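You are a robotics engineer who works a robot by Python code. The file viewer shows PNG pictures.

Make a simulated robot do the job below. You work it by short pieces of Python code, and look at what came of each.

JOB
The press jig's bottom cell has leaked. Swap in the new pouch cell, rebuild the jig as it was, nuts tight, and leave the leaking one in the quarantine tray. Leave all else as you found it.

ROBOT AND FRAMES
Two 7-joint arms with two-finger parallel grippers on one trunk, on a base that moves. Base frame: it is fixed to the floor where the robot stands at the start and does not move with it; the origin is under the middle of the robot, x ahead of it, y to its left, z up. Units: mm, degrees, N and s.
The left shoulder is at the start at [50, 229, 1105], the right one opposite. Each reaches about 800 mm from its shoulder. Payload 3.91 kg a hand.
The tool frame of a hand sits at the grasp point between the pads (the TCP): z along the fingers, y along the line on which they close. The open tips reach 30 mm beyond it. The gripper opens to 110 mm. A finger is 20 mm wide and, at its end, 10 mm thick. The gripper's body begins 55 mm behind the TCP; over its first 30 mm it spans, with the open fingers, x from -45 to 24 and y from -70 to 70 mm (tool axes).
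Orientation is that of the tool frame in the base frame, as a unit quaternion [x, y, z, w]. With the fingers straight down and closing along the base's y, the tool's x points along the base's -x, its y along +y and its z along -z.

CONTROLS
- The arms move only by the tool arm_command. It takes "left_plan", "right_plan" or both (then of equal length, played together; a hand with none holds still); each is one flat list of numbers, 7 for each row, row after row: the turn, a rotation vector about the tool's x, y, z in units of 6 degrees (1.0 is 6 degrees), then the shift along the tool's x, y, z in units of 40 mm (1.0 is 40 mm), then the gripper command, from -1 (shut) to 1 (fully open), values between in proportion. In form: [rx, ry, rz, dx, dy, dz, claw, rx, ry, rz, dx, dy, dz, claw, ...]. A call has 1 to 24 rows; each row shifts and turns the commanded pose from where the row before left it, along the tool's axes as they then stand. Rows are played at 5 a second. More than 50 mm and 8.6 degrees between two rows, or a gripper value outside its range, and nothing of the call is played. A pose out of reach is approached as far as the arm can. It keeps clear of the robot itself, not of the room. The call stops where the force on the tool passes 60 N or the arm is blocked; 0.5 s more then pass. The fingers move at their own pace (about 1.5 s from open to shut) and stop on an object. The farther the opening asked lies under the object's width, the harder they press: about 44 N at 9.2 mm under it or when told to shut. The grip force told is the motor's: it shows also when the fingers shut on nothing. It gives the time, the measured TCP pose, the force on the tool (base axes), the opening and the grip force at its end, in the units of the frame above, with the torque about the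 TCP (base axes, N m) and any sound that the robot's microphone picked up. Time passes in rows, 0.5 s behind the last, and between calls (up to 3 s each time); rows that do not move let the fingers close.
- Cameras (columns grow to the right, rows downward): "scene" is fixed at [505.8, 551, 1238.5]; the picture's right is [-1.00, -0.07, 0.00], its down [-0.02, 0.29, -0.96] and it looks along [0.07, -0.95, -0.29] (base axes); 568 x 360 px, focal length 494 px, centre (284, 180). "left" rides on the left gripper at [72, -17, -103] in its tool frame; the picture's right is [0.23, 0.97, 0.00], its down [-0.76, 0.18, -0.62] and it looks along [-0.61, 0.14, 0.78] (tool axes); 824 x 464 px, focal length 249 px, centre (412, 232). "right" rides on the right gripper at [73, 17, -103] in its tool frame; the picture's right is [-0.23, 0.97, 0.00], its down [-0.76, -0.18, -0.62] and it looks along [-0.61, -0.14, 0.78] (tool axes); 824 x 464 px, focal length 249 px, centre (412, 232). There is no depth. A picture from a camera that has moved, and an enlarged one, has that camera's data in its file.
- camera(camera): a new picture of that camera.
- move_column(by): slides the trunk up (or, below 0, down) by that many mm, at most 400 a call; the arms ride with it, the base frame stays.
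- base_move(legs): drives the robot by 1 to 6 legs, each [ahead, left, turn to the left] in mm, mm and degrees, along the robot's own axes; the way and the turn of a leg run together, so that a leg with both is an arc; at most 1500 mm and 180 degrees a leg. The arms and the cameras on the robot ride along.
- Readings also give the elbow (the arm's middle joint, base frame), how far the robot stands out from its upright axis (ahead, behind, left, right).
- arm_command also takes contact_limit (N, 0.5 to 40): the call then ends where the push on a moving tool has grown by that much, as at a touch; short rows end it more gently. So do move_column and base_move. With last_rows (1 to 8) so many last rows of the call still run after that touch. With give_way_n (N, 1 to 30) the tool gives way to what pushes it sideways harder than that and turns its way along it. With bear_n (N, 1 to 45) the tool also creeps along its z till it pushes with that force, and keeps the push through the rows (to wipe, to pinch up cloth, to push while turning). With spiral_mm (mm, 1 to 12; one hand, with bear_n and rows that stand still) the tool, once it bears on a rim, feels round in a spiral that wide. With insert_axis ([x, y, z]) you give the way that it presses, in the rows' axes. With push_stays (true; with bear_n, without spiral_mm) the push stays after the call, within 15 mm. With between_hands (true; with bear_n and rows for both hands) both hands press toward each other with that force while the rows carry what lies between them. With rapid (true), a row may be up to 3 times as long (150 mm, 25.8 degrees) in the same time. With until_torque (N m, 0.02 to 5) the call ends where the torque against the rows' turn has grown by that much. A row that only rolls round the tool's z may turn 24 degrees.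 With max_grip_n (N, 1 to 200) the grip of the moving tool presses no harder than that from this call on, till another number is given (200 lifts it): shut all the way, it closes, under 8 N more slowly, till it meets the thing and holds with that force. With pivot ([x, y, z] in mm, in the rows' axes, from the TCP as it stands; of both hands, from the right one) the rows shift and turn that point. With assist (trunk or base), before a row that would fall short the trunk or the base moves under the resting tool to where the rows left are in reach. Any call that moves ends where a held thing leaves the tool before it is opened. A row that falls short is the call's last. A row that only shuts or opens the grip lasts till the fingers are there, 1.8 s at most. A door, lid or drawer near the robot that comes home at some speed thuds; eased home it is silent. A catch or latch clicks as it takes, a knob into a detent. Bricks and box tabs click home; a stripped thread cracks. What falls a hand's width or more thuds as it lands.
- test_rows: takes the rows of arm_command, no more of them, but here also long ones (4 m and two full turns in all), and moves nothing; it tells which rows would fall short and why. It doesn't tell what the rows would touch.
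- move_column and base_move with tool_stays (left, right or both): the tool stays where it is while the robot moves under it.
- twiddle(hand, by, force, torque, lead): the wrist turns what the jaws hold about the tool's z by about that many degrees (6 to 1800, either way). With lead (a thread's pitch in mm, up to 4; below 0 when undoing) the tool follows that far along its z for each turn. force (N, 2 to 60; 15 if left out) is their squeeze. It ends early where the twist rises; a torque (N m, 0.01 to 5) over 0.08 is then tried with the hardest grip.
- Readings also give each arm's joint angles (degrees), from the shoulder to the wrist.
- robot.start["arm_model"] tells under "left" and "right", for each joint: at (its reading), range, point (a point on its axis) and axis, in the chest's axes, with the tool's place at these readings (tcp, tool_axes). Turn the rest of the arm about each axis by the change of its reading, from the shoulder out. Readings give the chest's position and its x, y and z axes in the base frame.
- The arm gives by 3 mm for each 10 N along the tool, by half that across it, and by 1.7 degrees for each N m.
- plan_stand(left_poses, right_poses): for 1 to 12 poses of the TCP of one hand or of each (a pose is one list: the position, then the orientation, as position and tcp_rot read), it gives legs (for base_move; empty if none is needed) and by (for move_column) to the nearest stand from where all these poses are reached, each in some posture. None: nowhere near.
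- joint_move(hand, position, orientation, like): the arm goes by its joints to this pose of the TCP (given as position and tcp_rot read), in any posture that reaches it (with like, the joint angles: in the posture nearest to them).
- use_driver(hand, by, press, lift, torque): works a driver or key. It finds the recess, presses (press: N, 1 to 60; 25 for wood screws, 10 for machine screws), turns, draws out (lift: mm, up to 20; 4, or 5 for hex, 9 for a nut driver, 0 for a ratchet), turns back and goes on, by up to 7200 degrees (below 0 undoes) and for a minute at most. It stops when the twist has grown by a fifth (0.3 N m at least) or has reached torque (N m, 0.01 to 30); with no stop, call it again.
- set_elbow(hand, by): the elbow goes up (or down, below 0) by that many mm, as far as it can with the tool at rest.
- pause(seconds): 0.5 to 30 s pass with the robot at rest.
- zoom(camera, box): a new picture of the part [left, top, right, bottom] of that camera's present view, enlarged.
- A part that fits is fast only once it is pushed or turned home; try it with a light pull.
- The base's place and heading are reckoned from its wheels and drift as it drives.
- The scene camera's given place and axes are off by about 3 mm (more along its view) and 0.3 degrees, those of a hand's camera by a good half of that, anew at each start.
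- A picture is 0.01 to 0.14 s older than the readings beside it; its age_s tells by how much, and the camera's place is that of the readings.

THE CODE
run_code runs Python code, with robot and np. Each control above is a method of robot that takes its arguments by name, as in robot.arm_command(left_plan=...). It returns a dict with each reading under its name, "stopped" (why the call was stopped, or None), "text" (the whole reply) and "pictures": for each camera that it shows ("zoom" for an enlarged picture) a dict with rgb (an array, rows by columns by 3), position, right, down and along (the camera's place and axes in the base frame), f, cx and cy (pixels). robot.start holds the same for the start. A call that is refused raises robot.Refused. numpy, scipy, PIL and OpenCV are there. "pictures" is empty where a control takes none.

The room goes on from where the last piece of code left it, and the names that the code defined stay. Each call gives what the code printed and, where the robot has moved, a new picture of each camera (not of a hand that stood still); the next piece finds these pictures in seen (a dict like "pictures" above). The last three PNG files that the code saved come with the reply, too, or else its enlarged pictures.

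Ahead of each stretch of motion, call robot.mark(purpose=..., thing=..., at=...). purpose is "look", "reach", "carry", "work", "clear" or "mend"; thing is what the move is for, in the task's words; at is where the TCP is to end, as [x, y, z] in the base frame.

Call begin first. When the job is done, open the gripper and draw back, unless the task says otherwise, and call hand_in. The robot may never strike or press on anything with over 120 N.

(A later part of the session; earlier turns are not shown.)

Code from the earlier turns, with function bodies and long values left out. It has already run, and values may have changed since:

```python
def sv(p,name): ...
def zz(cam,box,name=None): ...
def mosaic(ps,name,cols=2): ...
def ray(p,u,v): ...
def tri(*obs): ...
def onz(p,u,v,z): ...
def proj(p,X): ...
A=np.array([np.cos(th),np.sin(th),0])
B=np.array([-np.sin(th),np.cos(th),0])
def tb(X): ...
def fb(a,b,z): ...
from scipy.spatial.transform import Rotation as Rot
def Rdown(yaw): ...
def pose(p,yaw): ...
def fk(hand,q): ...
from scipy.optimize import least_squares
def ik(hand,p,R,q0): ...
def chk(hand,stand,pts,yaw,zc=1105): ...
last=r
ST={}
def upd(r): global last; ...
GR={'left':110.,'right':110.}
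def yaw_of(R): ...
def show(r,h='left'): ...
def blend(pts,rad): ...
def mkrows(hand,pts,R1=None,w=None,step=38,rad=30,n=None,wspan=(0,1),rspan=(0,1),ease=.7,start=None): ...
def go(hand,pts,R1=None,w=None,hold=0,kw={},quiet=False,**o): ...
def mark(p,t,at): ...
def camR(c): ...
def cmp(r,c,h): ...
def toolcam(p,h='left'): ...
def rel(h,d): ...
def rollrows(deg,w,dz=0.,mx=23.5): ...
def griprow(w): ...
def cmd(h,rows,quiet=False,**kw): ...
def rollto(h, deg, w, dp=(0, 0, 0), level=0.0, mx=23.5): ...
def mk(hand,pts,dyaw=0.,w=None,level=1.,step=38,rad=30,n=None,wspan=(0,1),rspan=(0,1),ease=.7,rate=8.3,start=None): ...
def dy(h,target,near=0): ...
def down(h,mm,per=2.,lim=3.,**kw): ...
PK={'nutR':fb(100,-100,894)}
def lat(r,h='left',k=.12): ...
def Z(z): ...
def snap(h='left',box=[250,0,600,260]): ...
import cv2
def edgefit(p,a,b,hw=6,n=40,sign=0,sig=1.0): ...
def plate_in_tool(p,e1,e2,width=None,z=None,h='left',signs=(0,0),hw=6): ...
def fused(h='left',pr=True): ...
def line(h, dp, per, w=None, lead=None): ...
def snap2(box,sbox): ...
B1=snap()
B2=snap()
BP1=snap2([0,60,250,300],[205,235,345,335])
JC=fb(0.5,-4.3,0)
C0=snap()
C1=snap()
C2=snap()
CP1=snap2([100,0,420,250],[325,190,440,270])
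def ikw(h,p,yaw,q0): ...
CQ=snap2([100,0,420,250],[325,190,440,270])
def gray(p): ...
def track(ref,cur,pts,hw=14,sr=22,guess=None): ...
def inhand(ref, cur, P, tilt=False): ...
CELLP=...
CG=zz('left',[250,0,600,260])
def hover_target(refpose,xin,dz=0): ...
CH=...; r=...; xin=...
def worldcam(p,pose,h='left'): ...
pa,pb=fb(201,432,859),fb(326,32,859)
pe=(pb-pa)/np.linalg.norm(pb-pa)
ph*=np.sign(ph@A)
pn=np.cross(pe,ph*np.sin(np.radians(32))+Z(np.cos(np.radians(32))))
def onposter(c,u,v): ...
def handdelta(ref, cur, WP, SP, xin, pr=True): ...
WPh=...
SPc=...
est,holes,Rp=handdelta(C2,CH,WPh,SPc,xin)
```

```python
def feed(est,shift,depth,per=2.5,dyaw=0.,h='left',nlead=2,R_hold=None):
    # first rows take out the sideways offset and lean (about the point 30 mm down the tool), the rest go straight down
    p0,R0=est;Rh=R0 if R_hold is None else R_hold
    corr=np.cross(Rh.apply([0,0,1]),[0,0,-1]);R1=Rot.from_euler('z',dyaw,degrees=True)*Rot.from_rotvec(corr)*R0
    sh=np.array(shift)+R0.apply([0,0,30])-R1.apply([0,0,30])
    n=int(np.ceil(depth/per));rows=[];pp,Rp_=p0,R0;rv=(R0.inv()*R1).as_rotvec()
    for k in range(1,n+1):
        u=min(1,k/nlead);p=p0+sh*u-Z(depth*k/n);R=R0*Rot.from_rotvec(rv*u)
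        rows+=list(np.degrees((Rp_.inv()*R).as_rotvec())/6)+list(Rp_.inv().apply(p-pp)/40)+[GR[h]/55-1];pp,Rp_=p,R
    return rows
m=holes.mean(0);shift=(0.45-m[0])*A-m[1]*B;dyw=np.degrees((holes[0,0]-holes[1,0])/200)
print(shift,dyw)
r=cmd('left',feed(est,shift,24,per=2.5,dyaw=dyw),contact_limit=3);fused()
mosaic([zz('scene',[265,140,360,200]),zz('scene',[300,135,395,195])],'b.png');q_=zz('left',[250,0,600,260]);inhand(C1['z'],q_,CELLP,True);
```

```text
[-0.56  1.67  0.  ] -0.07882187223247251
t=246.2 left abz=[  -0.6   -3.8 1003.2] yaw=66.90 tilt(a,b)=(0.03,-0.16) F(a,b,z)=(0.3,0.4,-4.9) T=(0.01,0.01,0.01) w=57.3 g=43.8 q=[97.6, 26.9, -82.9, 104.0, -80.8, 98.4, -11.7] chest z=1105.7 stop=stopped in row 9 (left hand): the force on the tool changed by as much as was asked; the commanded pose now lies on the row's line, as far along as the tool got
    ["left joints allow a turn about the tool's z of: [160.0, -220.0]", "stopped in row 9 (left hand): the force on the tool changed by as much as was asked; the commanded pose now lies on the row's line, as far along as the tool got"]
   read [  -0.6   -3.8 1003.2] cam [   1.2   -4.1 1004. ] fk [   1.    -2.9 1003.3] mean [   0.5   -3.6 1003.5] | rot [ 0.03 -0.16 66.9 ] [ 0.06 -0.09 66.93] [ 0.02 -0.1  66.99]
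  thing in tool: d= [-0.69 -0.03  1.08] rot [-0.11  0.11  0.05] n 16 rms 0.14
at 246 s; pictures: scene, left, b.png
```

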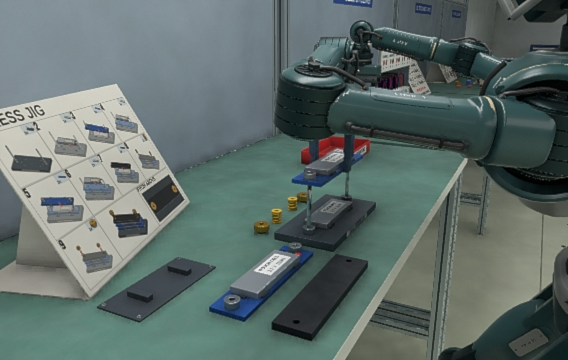

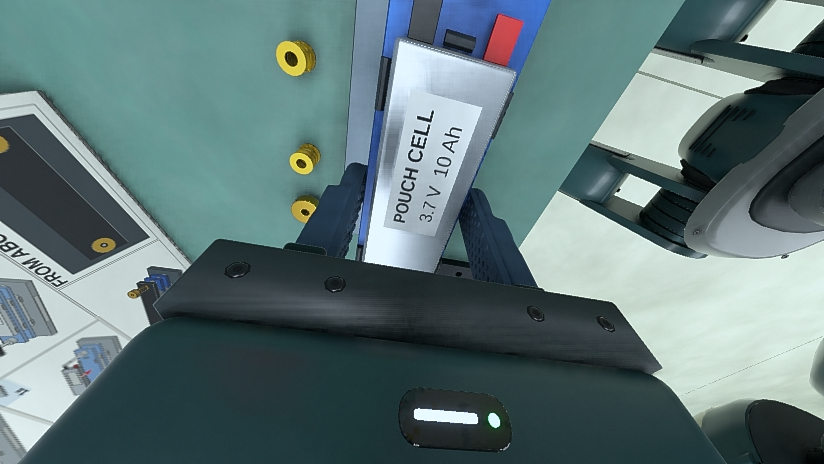

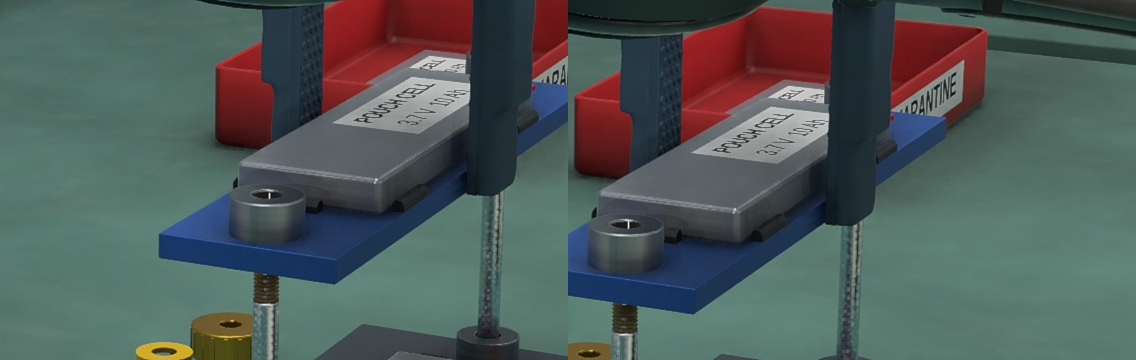

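```python
def handdelta(ref,cur,WP,SP,xin,pr=True):
    P0_,R0_=ref['pose'];obs=[];sob=[]
    for key,u,v,z in WP:
        c=worldcam(ref[key],ref['pose']);X=onposter(c,u,v) if z=='poster' else onz(c,u,v,z)
        g=proj(worldcam(cur[key],cur['pose']),X)-[u,v]
        if not(8<u+g[0]<816 and 8<v+g[1]<456) or abs(g).max()>58: continue
        T=track(ref[key],cur[key],[(u,v)],hw=9 if key=='full' else 16,sr=6 if key=='full' else 10,guess=[g])[0]
        if T[2]>.6: obs.append((key,X,T[:2]-np.array([u,v])+proj(c,X),z=='poster'))
    for key,u,v,z in SP:
        X=onz(ref[key],u,v,z)
        t=R0_.inv().apply(X-P0_);t2=Rot.from_rotvec(np.radians(xin[3:6])).apply(t-[0,0,20])+[0,0,20]+xin[:3]
        g=proj(cur[key],cur['pose'][0]+cur['pose'][1].apply(t2))-[u,v]
        if not(10<u+g[0]<558 and 10<v+g[1]<350) or abs(g).max()>58+10: continue
        T=track(ref[key],cur[key],[(u,v)],hw=9,sr=9,guess=[g])[0]
        if T[2]>.6: sob.append((key,t,t2,T[:2]-np.array([u,v])+proj(ref[key],X)))
    dR=np.degrees((cur['pose'][1]*R0_.inv()).as_rotvec());dP=cur['pose'][0]-P0_
    def ps(x): return P0_+x[:3],Rot.from_rotvec(np.radians(x[3:]))*R0_
    def f(x):
        P,R=ps(x);e=[(x[:3]-dP)/0.8,(x[3:]-dR)/0.1]
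        for key,X,uv,po in obs: e.append((proj(worldcam(cur[key],(P,R)),X)-uv)/((.25+.05*np.linalg.norm(dP)) if po else .3))
        for key,t,t2,uv in sob: e.append((proj(cur[key],P+R.apply(t2))-uv)/.6)
        return np.concatenate(e)
    s=least_squares(f,np.r_[dP,dR],loss='soft_l1');P,R=ps(s.x)
    Rp=R*Rot.from_rotvec(np.radians(xin[3:6]));cen=P+R.apply(np.array([0,0,20])+xin[:3])
    out=[]
    for sx in (-100,100):
        d=cen+Rp.apply([sx,0,10])-(P0_+R0_.apply([sx,0,30]));out.append([d@A,d@B,d[2]])
    out=np.array(out)
    if pr: print('  n',len(obs),len(sob),'rms',np.sqrt(np.mean(f(s.x)**2)).round(2),'hand d(a,b,z)',np.array([s.x[:3]@A,s.x[:3]@B,s.x[2]]),'rot',np.array([s.x[3:]@A,s.x[3:]@B,s.x[5]]),'\n  left hole',out[0],'right hole',out[1])
    return (P,R),out,Rp
def hsnap():
    s=snap();s['scL']=zz('scene',[265,140,360,200]);s['scR']=zz('scene',[300,125,395,185]);return s
CH2=hsnap();est,holes,Rp=handdelta(C2,CH2,WPh,SPc,xin)
print('C1 vs C0');handdelta(C0,C1,[('z',36,135,884.5),('z',105,389,884.5),('full',8,318,'poster'),('full',50,371,'poster'),('full',70,299,'poster')],[],np.zeros(6))
tc=toolcam(C0['z']);P_=[(u-6,v+3,z-1) for u,v,z in CELLP];inhand(C0['z'],C1['z'],P_,True)
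sv(zz('scene',[295,160,335,190]),'a.png')
```

```text
n 11 8 rms 0.72 hand d(a,b,z) [  0.53   0.33 -14.81] rot [-0.04  0.22  0.1 ] 
  left hole [  0.29   0.97 -16.18] right hole [  0.49   0.97 -15.64]
C1 vs C0
  n 5 0 rms 0.38 hand d(a,b,z) [1.59 1.19 0.25] rot [ 0.05 -0.03 -0.03] 
  left hole [1.65 1.22 0.34] right hole [1.56 1.22 0.16]
  thing in tool: d= [1.02 1.45 0.54] rot [-0.05 -0.03 -0.01] n 16 rms 0.15
at 246 s; pictures: a.png
```

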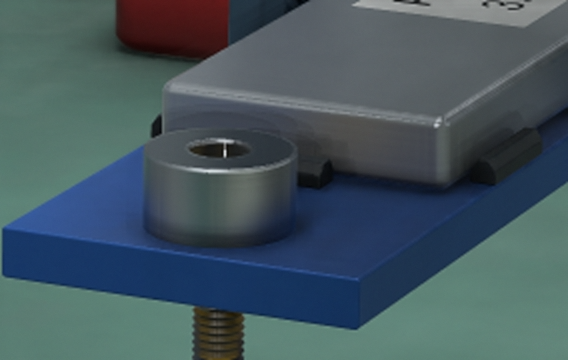

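```python
ST['left']=est
rows=feed(est,-0.85*B,4,per=2,nlead=1)
R1_=Rot.from_rotvec(np.cross(est[1].apply([0,0,1]),[0,0,-1]))*est[1]
rows+=[0,0,0,0,0,9.25/40,-1]*8+[0,0,0,0,0,2/40,-1]*8
r=cmd('left',rows,contact_limit=8);fused()
CS=snap();CS['sc']=zz('scene',[280,185,375,245])
mosaic([CS['sc'],C1['sc']],'b.png');mosaic([CS['z'],C1['z']],'a.png');inhand(C1['z'],CS['z'],CELLP,True);
```

```text
t=251.5 left abz=[ -0.1  -4.6 917.9] yaw=66.90 tilt(a,b)=(0.03,-0.16) F(a,b,z)=(0.4,-0.6,-2.9) T=(0.03,-0.02,0.03) w=57.3 g=43.7 q=[89.3, 27.5, -88.7, 106.2, -90.4, 91.0, -11.2] chest z=1105.6 stop=stopped in row 17 (left hand): the force on the tool changed by as much as was asked; the commanded pose now lies on the row's line, as far along as the tool got
    ["left joints allow a turn about the tool's z of: [160.0, -180.0]", "stopped in row 17 (left hand): the force on the tool changed by as much as was asked; the commanded pose now lies on the row's line, as far along as the tool got"]
   read [ -0.1  -4.6 917.9] cam [  1.   -6.1 918.5] fk [  1.3  -4.3 918.2] mean [  0.7  -5.  918.2] | rot [ 0.03 -0.16 66.9 ] [ 0.07 -0.06 66.92] [ 0.09 -0.09 67.01]
  thing in tool: d= [-0.7  -0.04  1.07] rot [-0.06  0.06  0.06] n 16 rms 0.13
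at 251 s; pictures: scene, left, b.png, a.png
```

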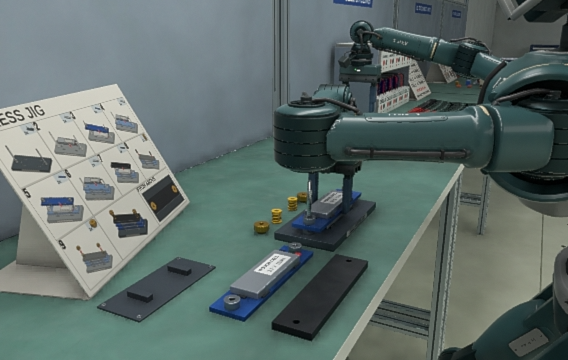

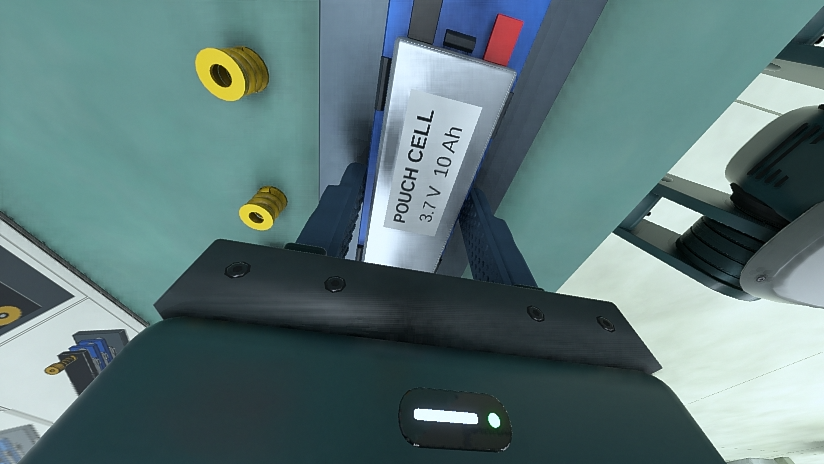

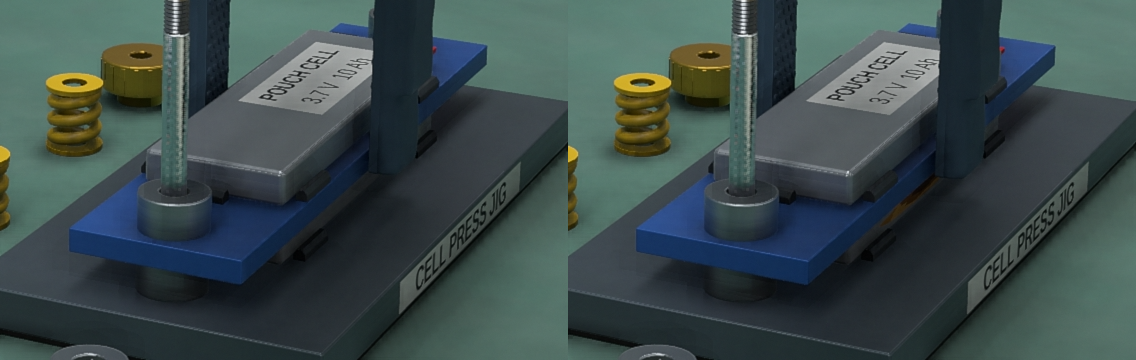

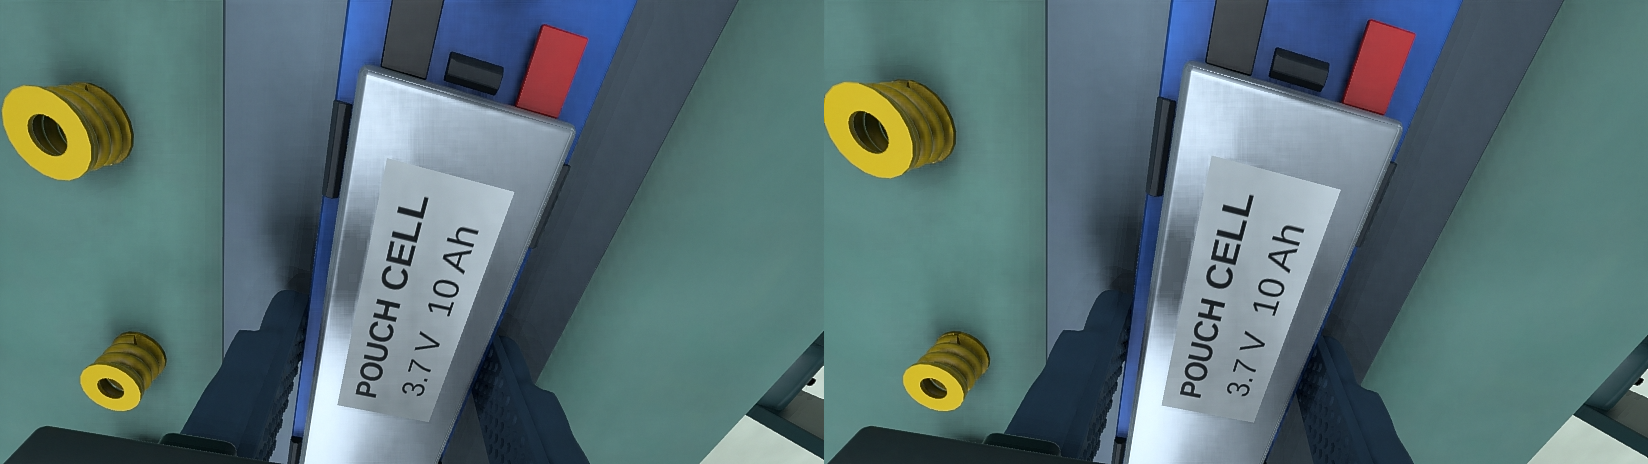

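```python
p=ST['left'][0]
mark('clear','lower blue plate with its cell',p+Z(40))
r=cmd('left',griprow(74),quiet=True)
tg=PK['b2'][0]
mark('reach','upper blue plate with its cell',tg)
r=cmd('left',mk('left',[np.r_[p[:2],972],np.r_[tg[:2],965],tg+Z(0.3)],dy('left',66.8),74,rad=[40,50],step=38));fused()
BQ=snap2([0,60,250,300],[205,235,345,335])
CELLB=[(u-1.5,v+1,z+.3) for u,v,z in CELLP]
x=inhand(B1['z'],BQ['c'],CELLB,True)
mosaic([BQ['c'],BP1['c']],'a.png');mosaic([BQ['sc'],BP1['sc']],'b.png')
```

```text
t=255.0 left abz=[ -0.3 264.  890.6] yaw=66.49 tilt(a,b)=(-0.06,0.32) F(a,b,z)=(0.2,-0.4,-0.3) T=(0.01,-0.01,0.00) w=74.7 g=0.1 q=[82.3, 70.4, -86.3, 111.6, -93.8, 87.8, -49.2] chest z=1110.5 stop=None
    ["left joints allow a turn about the tool's z of: [120.0, -220.0]"]
   read [ -0.3 264.  890.6] cam [  0.5 263.2 890.1] fk [ -0.9 263.8 891.7] mean [ -0.3 263.6 890.8] | rot [-0.06  0.32 66.49] [-0.12  0.18 66.42] [-0.06  0.18 66.5 ]
  thing in tool: d= [-0.63  1.9   0.96] rot [ 0.04  0.1  -0.23] n 16 rms 0.17
at 255 s; pictures: scene, left, a.png, b.png
```

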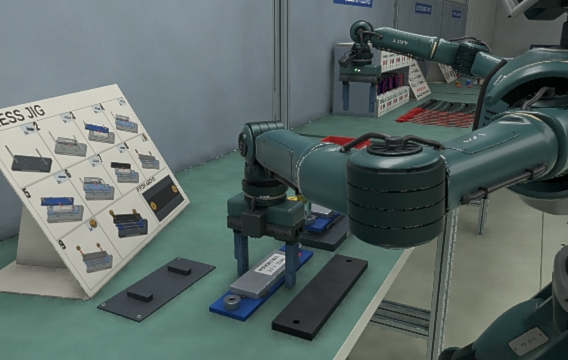

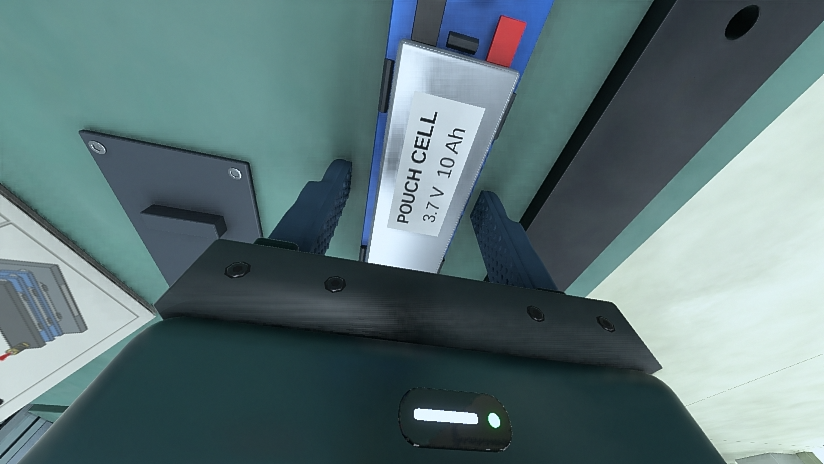

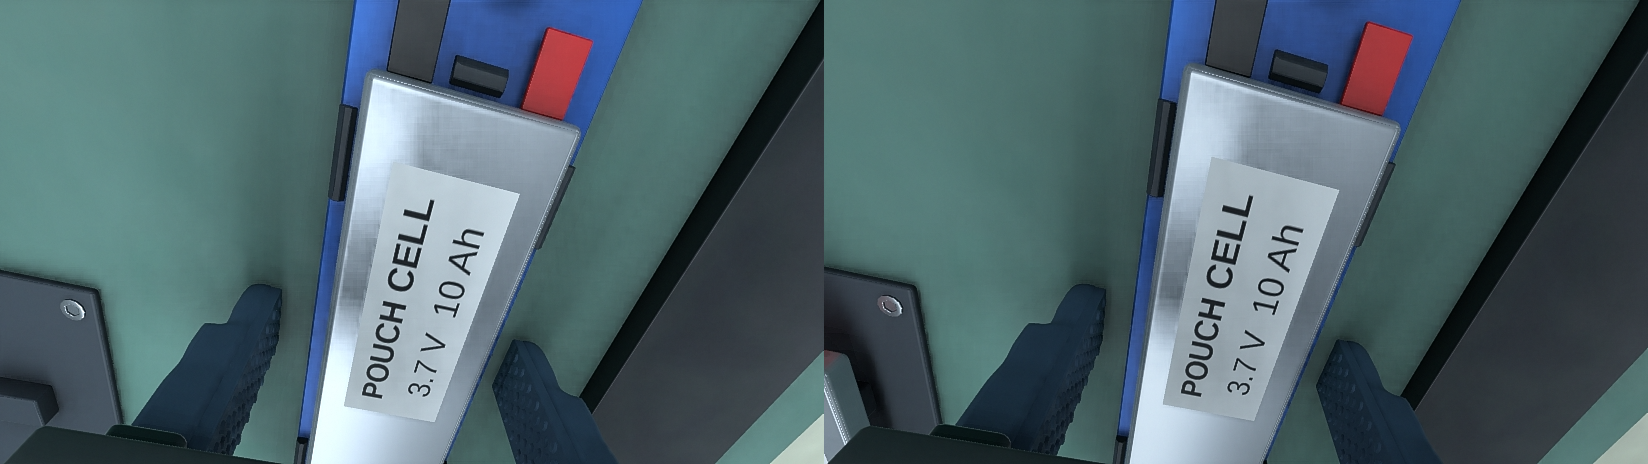

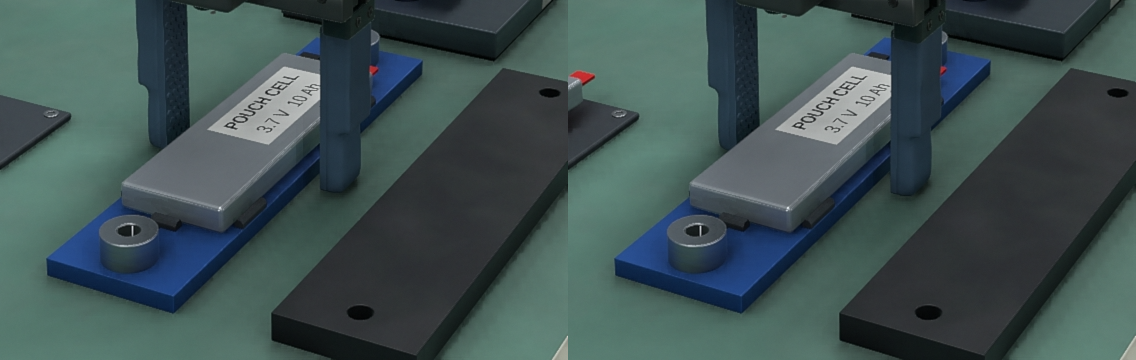

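```python
r=cmd('left',[0,0,-0.23/6,-0.6/40,1.7/40,0.6/40,66/55-1]+griprow(0));fused()
BG=zz('left',[250,0,600,260]);xin=inhand(B1['z'],BG,CELLB)
if r['left_gripper_width']>55 and r['left_grip_force']>35:
    tg=hover_target((fb(0.4,-4.6,1016.5),B2['pose'][1]),xin)
    p=ST['left'][0]
    mark('carry','upper blue plate with its cell',JC+Z(937))
    r=cmd('left',mk('left',[np.r_[p[:2],1034],tg+Z(12),tg],dy('left',66.8),rad=[40,11],step=32));fused()
    BH=hsnap()
    mosaic([BH['z'],B2['z']],'a.png');mosaic([BH['scL'],BH['scR'],B2['scL'],B2['scR']],'b.png')
    xin=inhand(B1['z'],BH['z'],CELLB,True)
    WPb=[('z',183,106,884.5),('z',199,285,884.5),('z',204,370,876.5),('full',14,141,'poster'),('full',116,240,'poster'),('full',57,93,'poster'),('full',98,271,'poster'),('full',58,258,'poster'),('full',43,298,'poster'),('full',108,353,'poster'),('full',43,373,'poster'),('full',456,267,870.5)]
    SPb=[('scL',162,193,994.5),('scL',339,216,994.5),('scL',339,240,986.5),('scL',162,215,986.5),('scL',268,152,1006.5),('scL',379,141,1006.5),('scL',390,65,1006.5),('scR',381,142,994.5),('scR',190,153,1006.5)]
    est,holes,Rp=handdelta(B2,BH,WPb,SPb,xin)
    print('B2 against C2 (same plate shape)');xc=inhand(C1['z'],B1['z'],CELLP[-4:]+CELLP[:2],False);handdelta(C2,B2,WPh,SPc,xc)
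```

```text
t=256.2 left abz=[ -1.2 263.7 890.2] yaw=67.00 tilt(a,b)=(0.03,0.25) F(a,b,z)=(-1.0,-0.5,-0.9) T=(-0.01,-0.05,-0.05) w=57.3 g=44.0 q=[82.2, 70.5, -86.3, 111.8, -93.9, 87.7, -48.5] chest z=1110.5 stop=None
    ["left joints allow a turn about the tool's z of: [120.0, -220.0]"]
   read [ -1.2 263.7 890.2] cam [  0.5 262.4 891.1] fk [ -1.5 263.5 891.2] mean [ -0.7 263.2 890.8] | rot [ 0.03  0.25 67.  ] [ 0.01  0.05 66.87] [-0.01  0.19 67.09]
  thing in tool: d= [-1.   -0.11  0.41] rot [-0.    0.    0.28] n 16 rms 0.16
t=260.2 left abz=[  -1.2   -3.3 1016.3] yaw=66.49 tilt(a,b)=(-0.06,-0.09) F(a,b,z)=(-0.4,0.3,-5.3) T=(0.01,-0.02,0.01) w=57.3 g=43.5 q=[99.0, 26.6, -82.3, 103.5, -79.3, 99.5, -12.0] chest z=1106.8 stop=None
    ["left joints allow a turn about the tool's z of: [160.0, -190.0]"]
   read [  -1.2   -3.3 1016.3] cam [  -0.2   -5.7 1017.9] fk [   1.5   -2.7 1016.8] mean [   0.    -3.9 1017. ] | rot [-0.06 -0.09 66.49] [ 0.02  0.05 66.38] [-0.04  0.09 66.57]
  thing in tool: d= [-0.97 -0.07  0.45] rot [-0.16  0.1   0.25] n 16 rms 0.17
  n 12 9 rms 1.24 hand d(a,b,z) [-1.28  0.62  1.73] rot [ 0.07 -0.13 -0.17] 
  left hole [-0.43  1.61  1.23] right hole [-1.88  1.63  1.32]
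B2 against C2 (same plate shape)
  thing in tool: d= [-0.32 -0.01  0.51] rot [ 0.    0.   -0.15] n 6 rms 0.25
  n 12 9 rms 2.64 hand d(a,b,z) [ 0.27 -0.65 -2.96] rot [ 0.02  0.23 -0.15] 
  left hole [ 0.16 -0.32 -3.45] right hole [ 0.16 -0.32 -3.51]
at 260 s; pictures: scene, left, a.png, b.png
```

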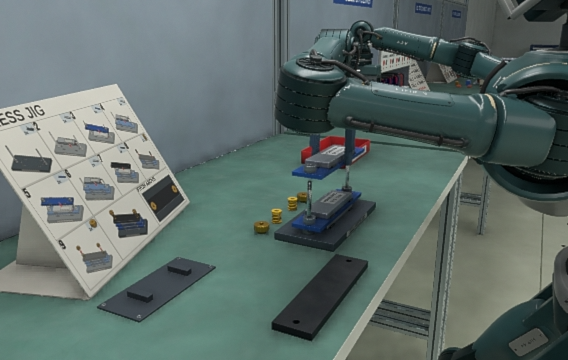

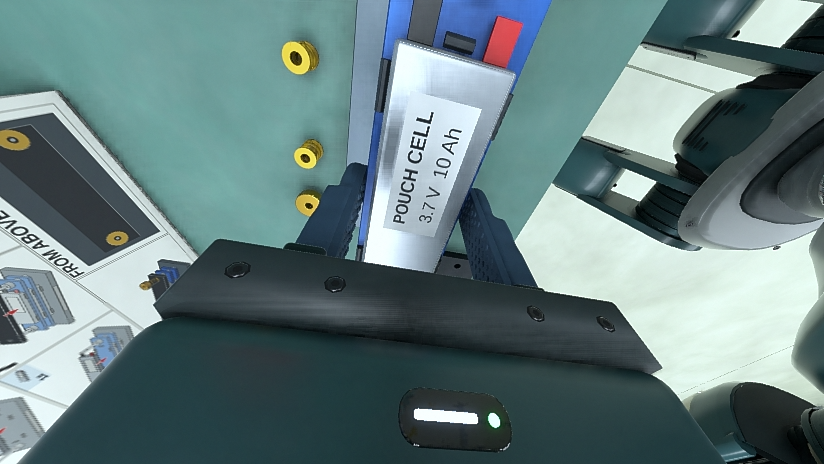

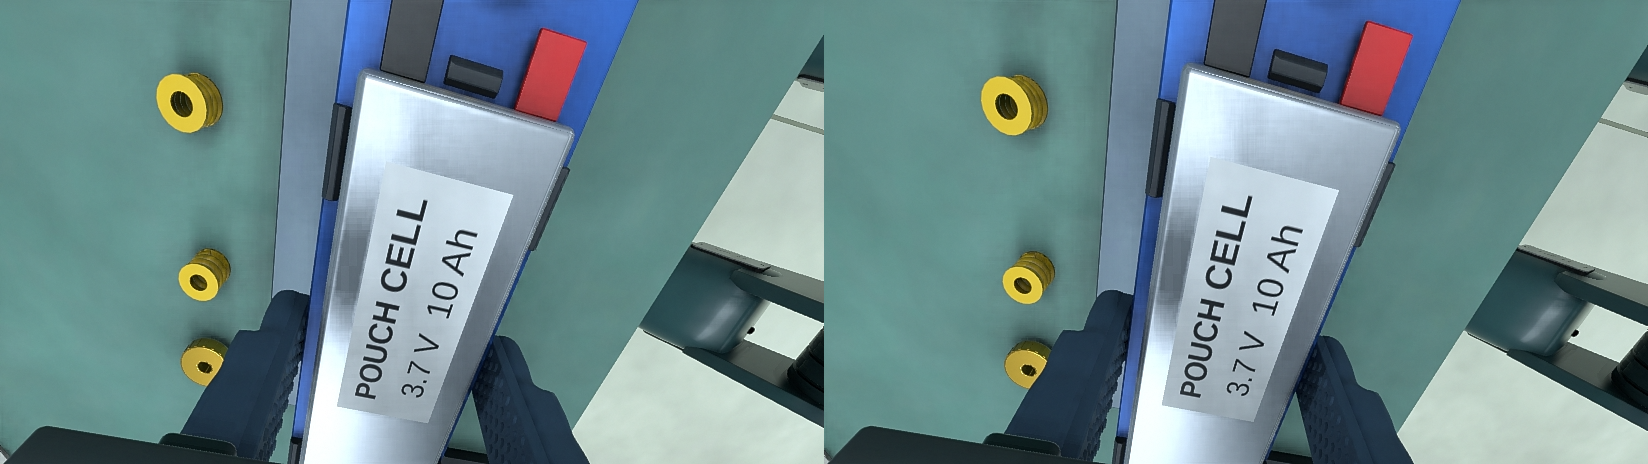

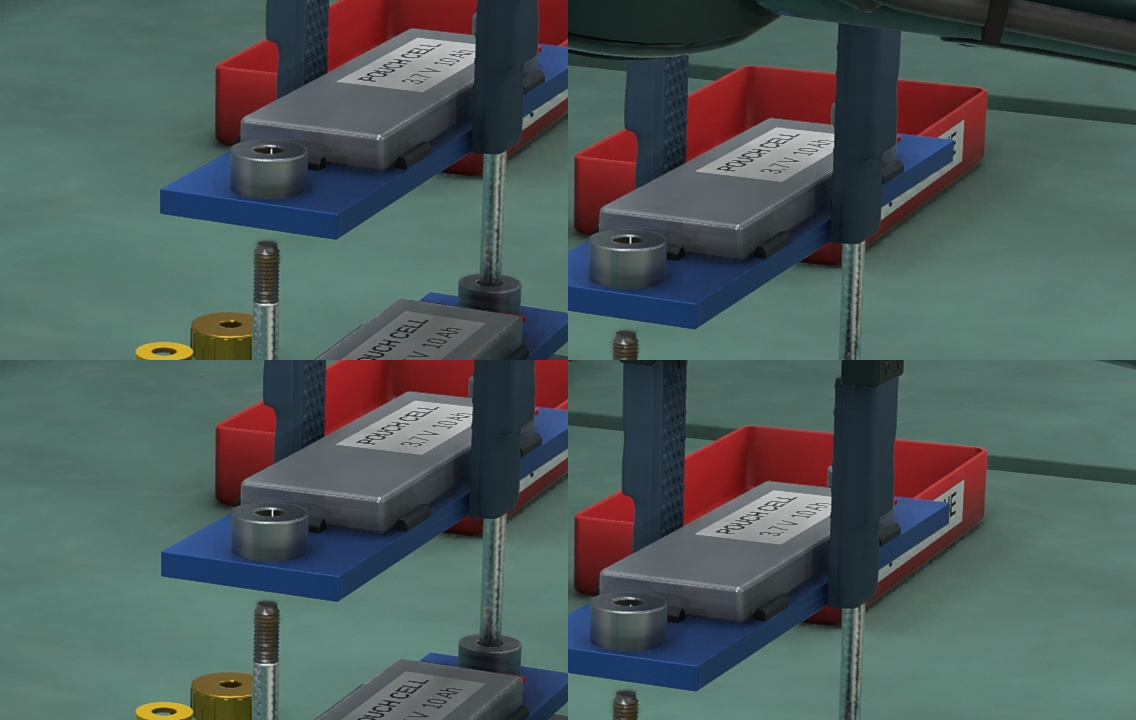

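```python
m=holes.mean(0);shift=(0.3-m[0])*A+(0.2-m[1])*B;dyw=np.degrees((holes[0,0]-holes[1,0])/200)
r=cmd('left',feed(est,shift,20,per=2.5,dyaw=dyw),contact_limit=4);fused()
BH2=hsnap();xin=inhand(B1['z'],BH2['z'],CELLB,True);est,holes,Rp=handdelta(B2,BH2,WPb,SPb,xin)
mosaic([BH2['scL'],BH2['scR']],'b.png')
```

```text
t=262.3 left abz=[  1.3  -5.8 997.3] yaw=67.16 tilt(a,b)=(-0.16,-0.03) F(a,b,z)=(-0.2,0.1,-5.1) T=(-0.02,0.03,-0.01) w=57.3 g=44.4 q=[97.1, 26.5, -83.6, 104.0, -81.4, 97.7, -11.5] chest z=1106.8 stop=None
    ["left joints allow a turn about the tool's z of: [160.0, -210.0]"]
   read [  1.3  -5.8 997.3] cam [  1.6  -5.8 997.2] fk [  2.9  -5.  997.3] mean [  1.9  -5.6 997.3] | rot [-0.16 -0.03 67.16] [-0.05 -0.02 66.93] [-0.07  0.01 66.96]
  thing in tool: d= [-0.99 -0.07  0.49] rot [-0.16  0.1   0.26] n 16 rms 0.15
  n 11 9 rms 3.05 hand d(a,b,z) [  0.56  -1.29 -18.96] rot [0.06 0.09 0.34] 
  left hole [  0.42  -0.29 -19.52] right hole [  0.71  -0.29 -19.38]
at 262 s; pictures: scene, left, b.png
```

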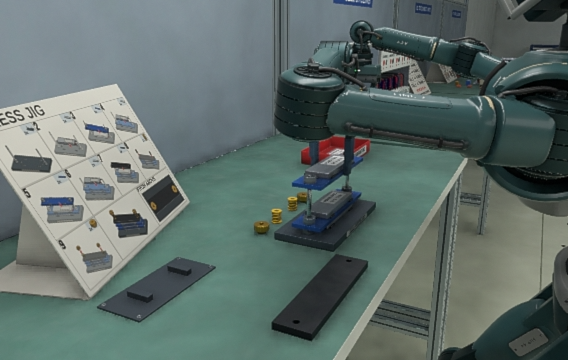

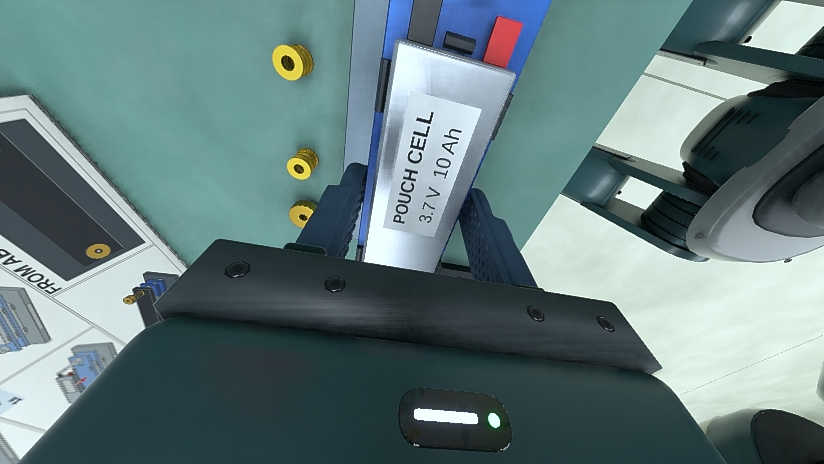

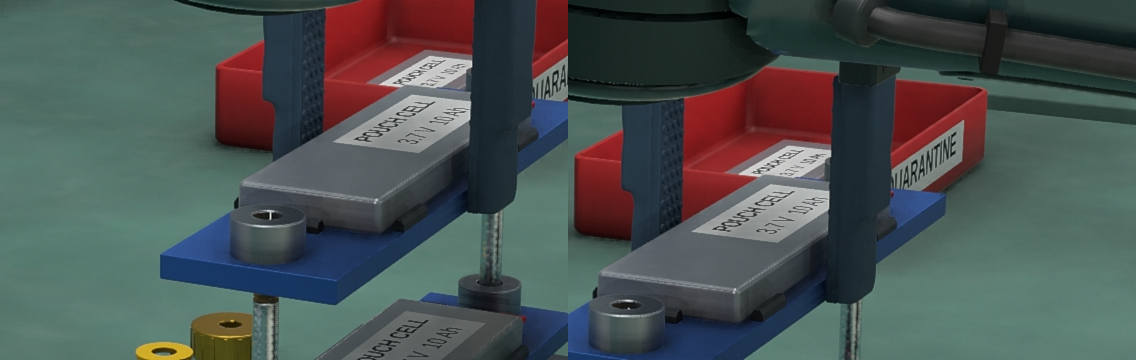

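```python
rows=[0,0,0,0,0,8.7/40,-1]*6+[0,0,0,0,0,2/40,-1]*8
r=cmd('left',rows,contact_limit=7);fused()
BS=snap()
mosaic([BS['scL'],B1['scL']],'b.png');mosaic([BS['z'],B1['z']],'a.png');inhand(B1['z'],BS['z'],CELLB,True);
```

```text
t=263.5 left abz=[  0.6  -6.5 990.1] yaw=67.16 tilt(a,b)=(-0.10,0.06) F(a,b,z)=(0.3,0.8,-2.4) T=(0.01,0.03,0.06) w=57.3 g=43.8 q=[96.4, 26.6, -84.1, 104.3, -82.3, 97.1, -11.3] chest z=1106.8 stop=stopped in row 2 (left hand): the force on the tool changed by as much as was asked; the commanded pose now lies on the row's line, as far along as the tool got
    ["left joints allow a turn about the tool's z of: [160.0, -210.0]", "stopped in row 2 (left hand): the force on the tool changed by as much as was asked; the commanded pose now lies on the row's line, as far along as the tool got"]
   read [  0.6  -6.5 990.1] cam [  0.3  -6.1 989.6] fk [  3.3  -5.  990.1] mean [  1.4  -5.8 989.9] | rot [-0.1   0.06 67.16] [-0.08 -0.03 66.96] [ 0.04  0.08 67.13]
  thing in tool: d= [-0.96 -0.08  0.48] rot [-0.19 -0.    0.25] n 16 rms 0.16
at 263 s; pictures: scene, left, b.png, a.png
```

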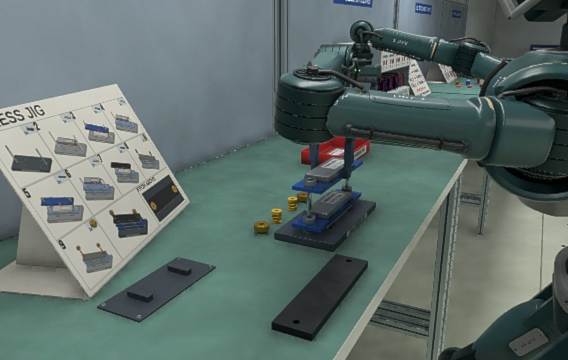

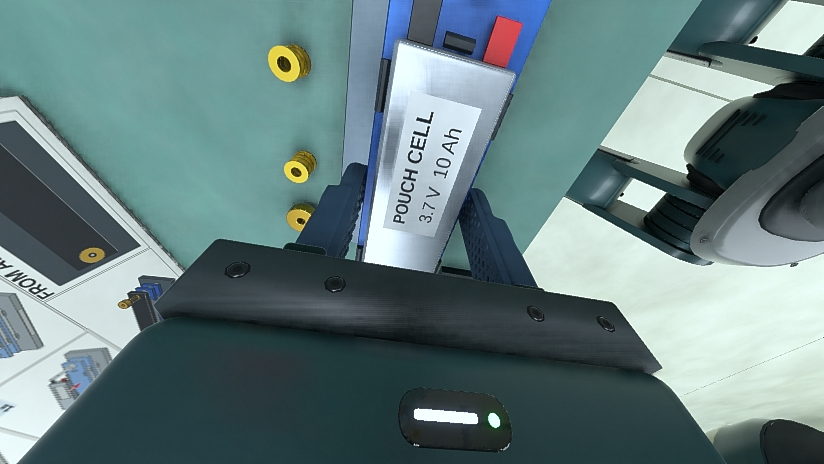

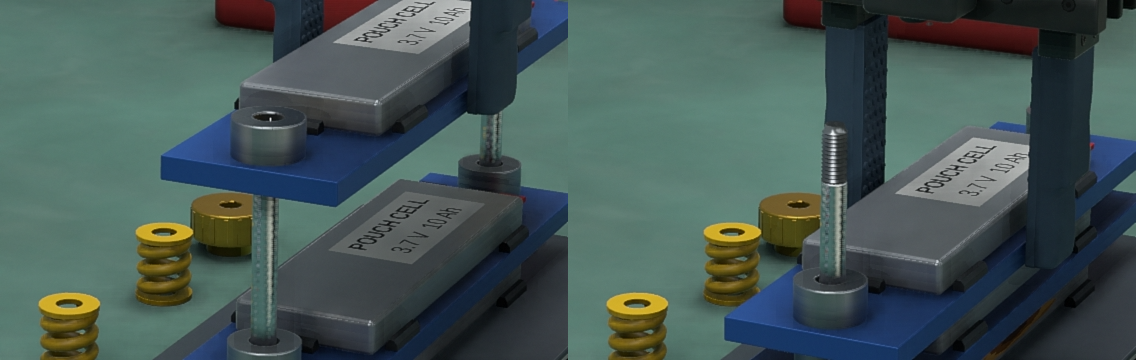

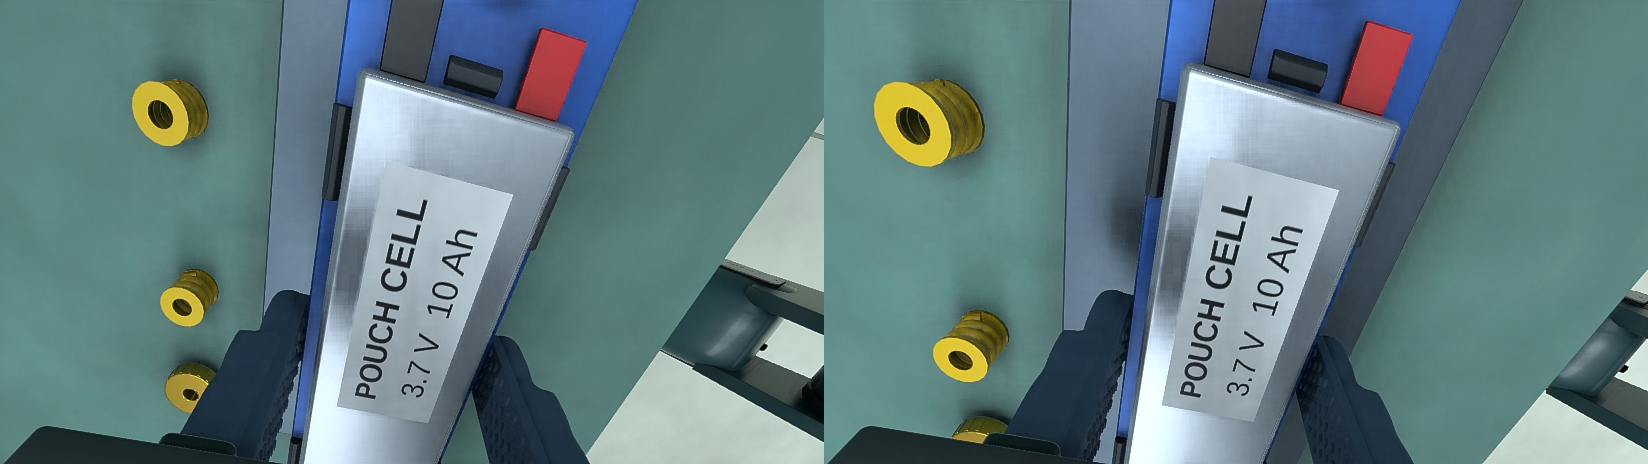

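```python
BH3=hsnap();xin=inhand(B1['z'],BH3['z'],CELLB,False)
est,holes,Rp=handdelta(BH2,BH3,[('z',167,112,884.5),('z',187,301,884.5),('z',194,389,876.5),('full',97,251,'poster'),('full',20,97,'poster'),('full',65,278,'poster'),('full',30,310,'poster'),('full',70,360,'poster')],[('scL',161,254,975),('scL',337,279,975),('scL',337,303,967),('scL',267,215,987),('scL',378,202,987),('scL',390,125,987),('scR',378,193,975)],np.zeros(6))
print('against seated grip B1');handdelta(B1,BH3,[('z',89,126,884.5),('z',136,360,884.5)],[],xin)
# springs back-projected from each pose
for n,s,uv in (('B1',B1,((89,126),(136,360))),('B2',B2,((183,106),(199,285))),('now',BH3,((160,114),(183,307))),('C1',C1,((45,132),(110,388))),('C2',C2,((186,102),(201,281)))):
    out=[]
    im=np.asarray(s['z']['rgb']).astype(float)
    for u,v in uv:
        R_=60;y0,x0=max(0,v-R_),max(0,u-R_);sub=im[y0:v+R_,x0:u+R_]
        ref_=np.median(im[v-4:v+4,u-20:u-14].reshape(-1,3),0) if n in('B2','now','C2') and v<200 else None
        msk=((sub[...,0]>190)&(sub[...,1]>160)&(sub[...,2]<110)).astype(np.uint8)
        cs,_=cv2.findContours(msk,cv2.RETR_EXTERNAL,cv2.CHAIN_APPROX_NONE);c=max(cs,key=cv2.contourArea)[:,0,:]+[x0+.5,y0+.5]
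        wc=worldcam(s['z'],s['pose']);Q=[]
        for a_,b_ in c:
            o,d=ray(wc,a_,b_);Q.append(o+d*(884.5-o[2])/d[2])
        Q=np.array(Q);ft=least_squares(lambda x:np.hypot(Q[:,0]-x[0],Q[:,1]-x[1])-x[2],np.r_[Q[:,:2].mean(0),10],loss='soft_l1',f_scale=.2).x
        out.append(np.r_[tb([ft[0],ft[1],0])[:2],ft[2]])
    print(n,tb(s['pose'][0]),out)
sv(zz('scene',[295,165,335,195]),'a.png')
```

```text
thing in tool: d= [-0.96 -0.11  0.46] rot [-0.   -0.    0.27] n 16 rms 0.17
  n 8 6 rms 0.39 hand d(a,b,z) [-0.08 -0.26 -6.77] rot [ 0.07 -0.04  0.05] 
  left hole [-0.15 -0.23 -6.65] right hole [ 0.03 -0.23 -6.89]
against seated grip B1
  n 1 0 rms 0.3 hand d(a,b,z) [ 0.13 -1.67 52.06] rot [-0.05  0.05  0.35] 
  left hole [ 0.08 -0.74 51.51] right hole [ 0.35 -0.74 51.68]
B1 [  1.4  -4.7 937.6] [array([101.5 , -42.2 ,  10.35]), array([98.2 , 40.2 , 10.25])]
B2 [   0.6   -4.6 1017.3] [array([101.6 , -41.2 ,  10.27]), array([98.2 , 41.4 , 10.17])]
now [  1.4  -5.8 989.9] [array([101.5, -41.2,  10.2]), array([98. , 40.9, 10.1])]
C1 [  1.   -4.3 916.8] [array([101.6 , -42.2 ,  10.29]), array([98.3 , 40.2 , 10.24])]
C2 [  -0.    -4.4 1018.4] [array([100.5 , -42.2 ,  10.18]), array([97.1 , 39.6 ,  9.95])]
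at 263 s; pictures: a.png
```

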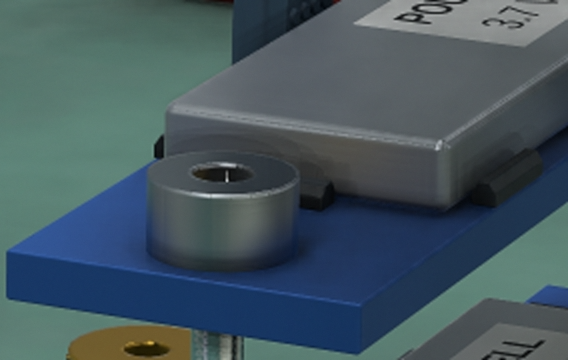

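```python
mark('carry','upper blue plate with its cell',JC+Z(938))
d=ST['left'][1].inv().apply(-0.6*A+0.9*B)
rows=[0,0,0,d[0]/40,d[1]/40,0,-1]+[0,0,0,0,0,2/40,-1]*2+[0,0,0,0,0,8.2/40,-1]*5+[0,0,0,0,0,2/40,-1]*8
r=cmd('left',rows,contact_limit=7);fused()
BS=snap()
mosaic([BS['scL'],B1['scL']],'b.png');mosaic([BS['z'],B1['z']],'a.png');inhand(B1['z'],BS['z'],CELLB,True);
```

```text
t=265.2 left abz=[ -0.7  -5.1 981.2] yaw=67.16 tilt(a,b)=(-0.16,-0.03) F(a,b,z)=(-0.1,1.2,-5.1) T=(-0.00,-0.04,-0.03) w=57.3 g=44.4 q=[95.5, 27.0, -84.5, 105.0, -83.1, 96.4, -11.4] chest z=1106.7 stop=stopped in row 5 (left hand): the force on the tool changed by as much as was asked; the commanded pose now lies on the row's line, as far along as the tool got
    ["left joints allow a turn about the tool's z of: [160.0, -180.0]", "stopped in row 5 (left hand): the force on the tool changed by as much as was asked; the commanded pose now lies on the row's line, as far along as the tool got"]
   read [ -0.7  -5.1 981.2] cam [  0.8  -6.1 981.4] fk [  2.1  -3.9 981.8] mean [  0.7  -5.  981.5] | rot [-0.16 -0.03 67.16] [-0.04 -0.04 66.94] [-0.06 -0.03 66.87]
  thing in tool: d= [-0.96 -0.09  0.48] rot [-0.15  0.03  0.26] n 16 rms 0.15
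at 265 s; pictures: scene, left, b.png, a.png
```

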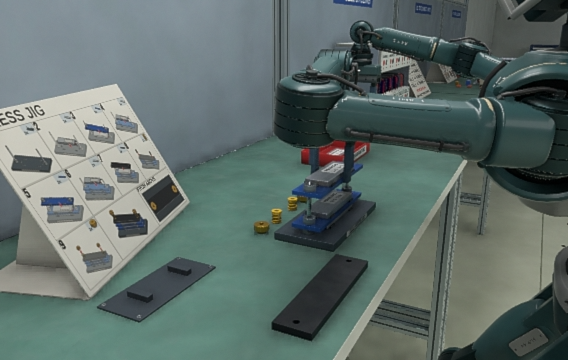

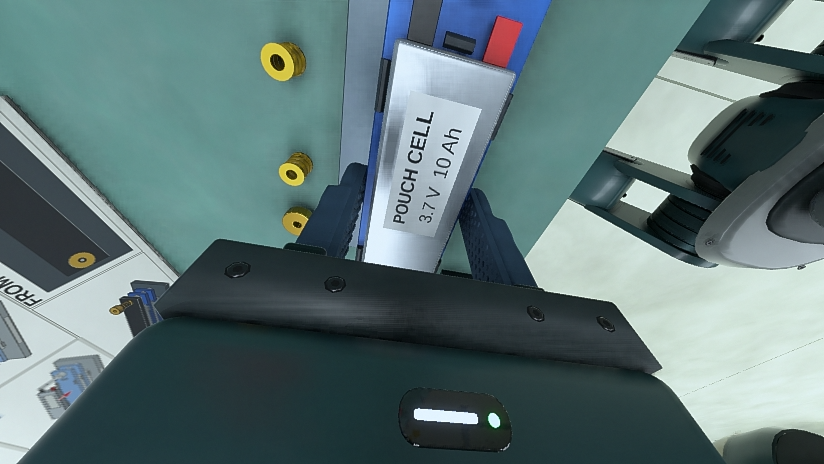

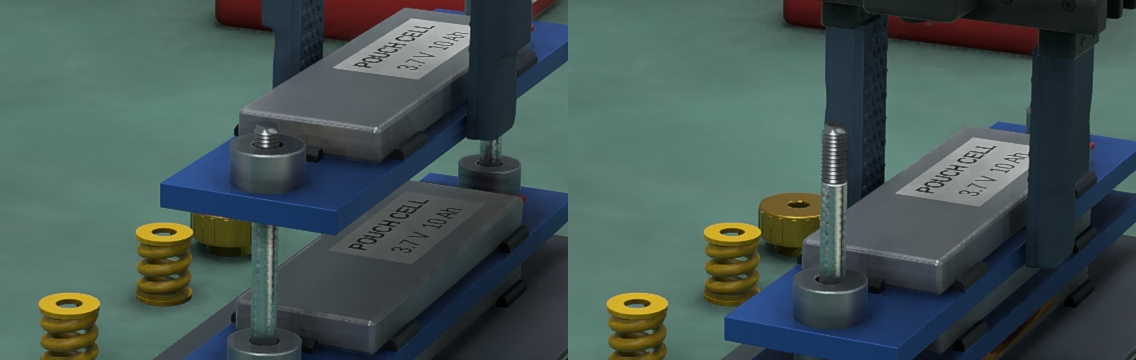

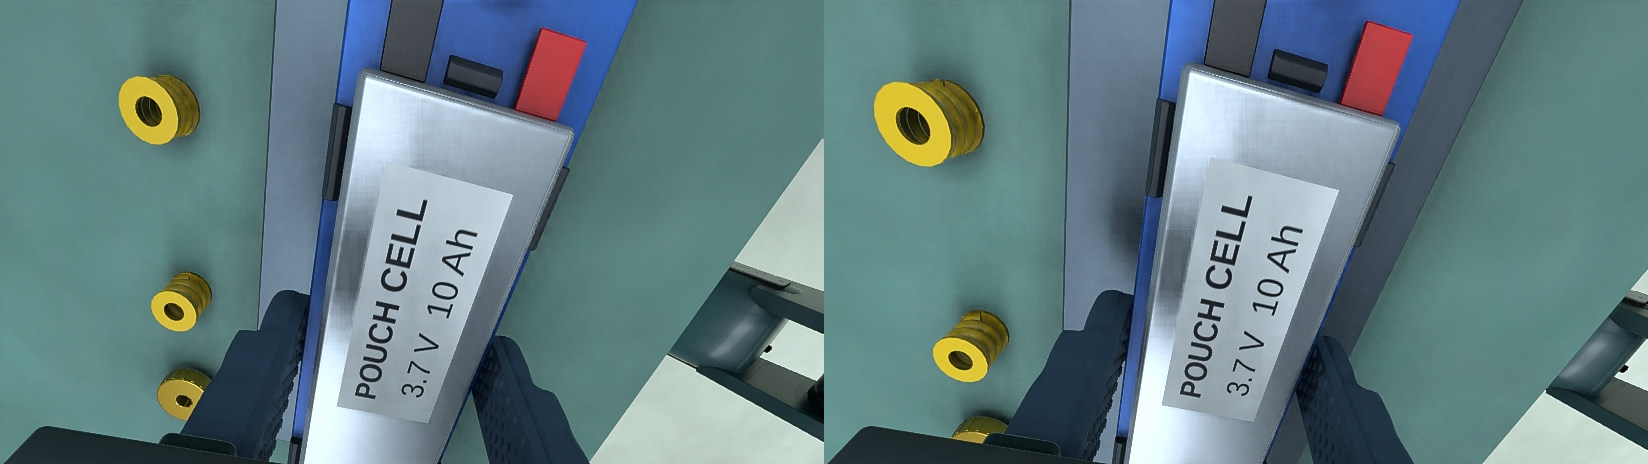

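```python
BH4=hsnap()
WP3=[('z',160,114,884.5),('z',183,307,884.5),('z',191,395,876.5),('full',91,255,'poster'),('full',18,99,'poster'),('full',55,283,'poster'),('full',22,315,'poster'),('full',62,365,'poster')]
SP3=[('scL',161,276,968),('scL',337,301,968),('scL',337,325,960),('scL',379,223,980),('scL',390,145,980),('scR',378,211,968)]
est,holes,Rp=handdelta(BH3,BH4,WP3,SP3,np.zeros(6))
print(last['text'])
mosaic([zz('scene',[298,172,328,192]),zz('scene',[333,155,363,175])],'a.png')
```

```text
n 7 5 rms 1.07 hand d(a,b,z) [-0.7   1.64 -8.03] rot [-0.07  0.12 -0.05] 
  left hole [-0.67  1.6  -8.16] right hole [-0.85  1.6  -7.91]
clock: 265.2
left_position: [479.6, -395.7, 981.2]
left_tcp_rot: [-0.553, 0.833, 0.001, -0.001]
left_force: [0.4, 1.1, -5.1]
left_ft_torque: [-0.02, -0.04, -0.03]
left_gripper_width: 57.3
left_grip_force: 44.4
left_joint angles: [95.5, 27.0, -84.5, 105.0, -83.1, 96.4, -11.4]
left_elbow: [522.8, -101.2, 1134.9]
right_position: [390.8, -894.7, 1040.3]
right_tcp_rot: [0.834, 0.552, -0.002, 0.002]
right_force: [-1.5, 0.5, -1.4]
right_ft_torque: [-0.02, 0.0, 0.0]
right_gripper_width: 65.6
right_grip_force: 0.0
right_joint angles: [106.0, 55.0, -92.6, 66.9, -85.9, 103.2, -77.9]
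right_elbow: [109.3, -818.1, 1157.3]
left joints allow a turn about the tool's z of: [160.0, -180.0]
trunk travel left (down, up): [-327.0, 176.0]
robot x, y, heading: [75.5, -296.9, -22.9]
stands out: [582.0, 295.0, 409.0, 531.0]
chest position: [78.9, -292.7, 1106.7]
chest axes: [[0.9198, -0.3925, -0.0002], [0.3925, 0.9198, -0.0001], [0.0002, 0.0, 1.0]]
stopped in row 5 (left hand): the force on the tool changed by as much as was asked; the commanded pose now lies on the row's line, as far along as the tool got
at 265 s; pictures: a.png
```

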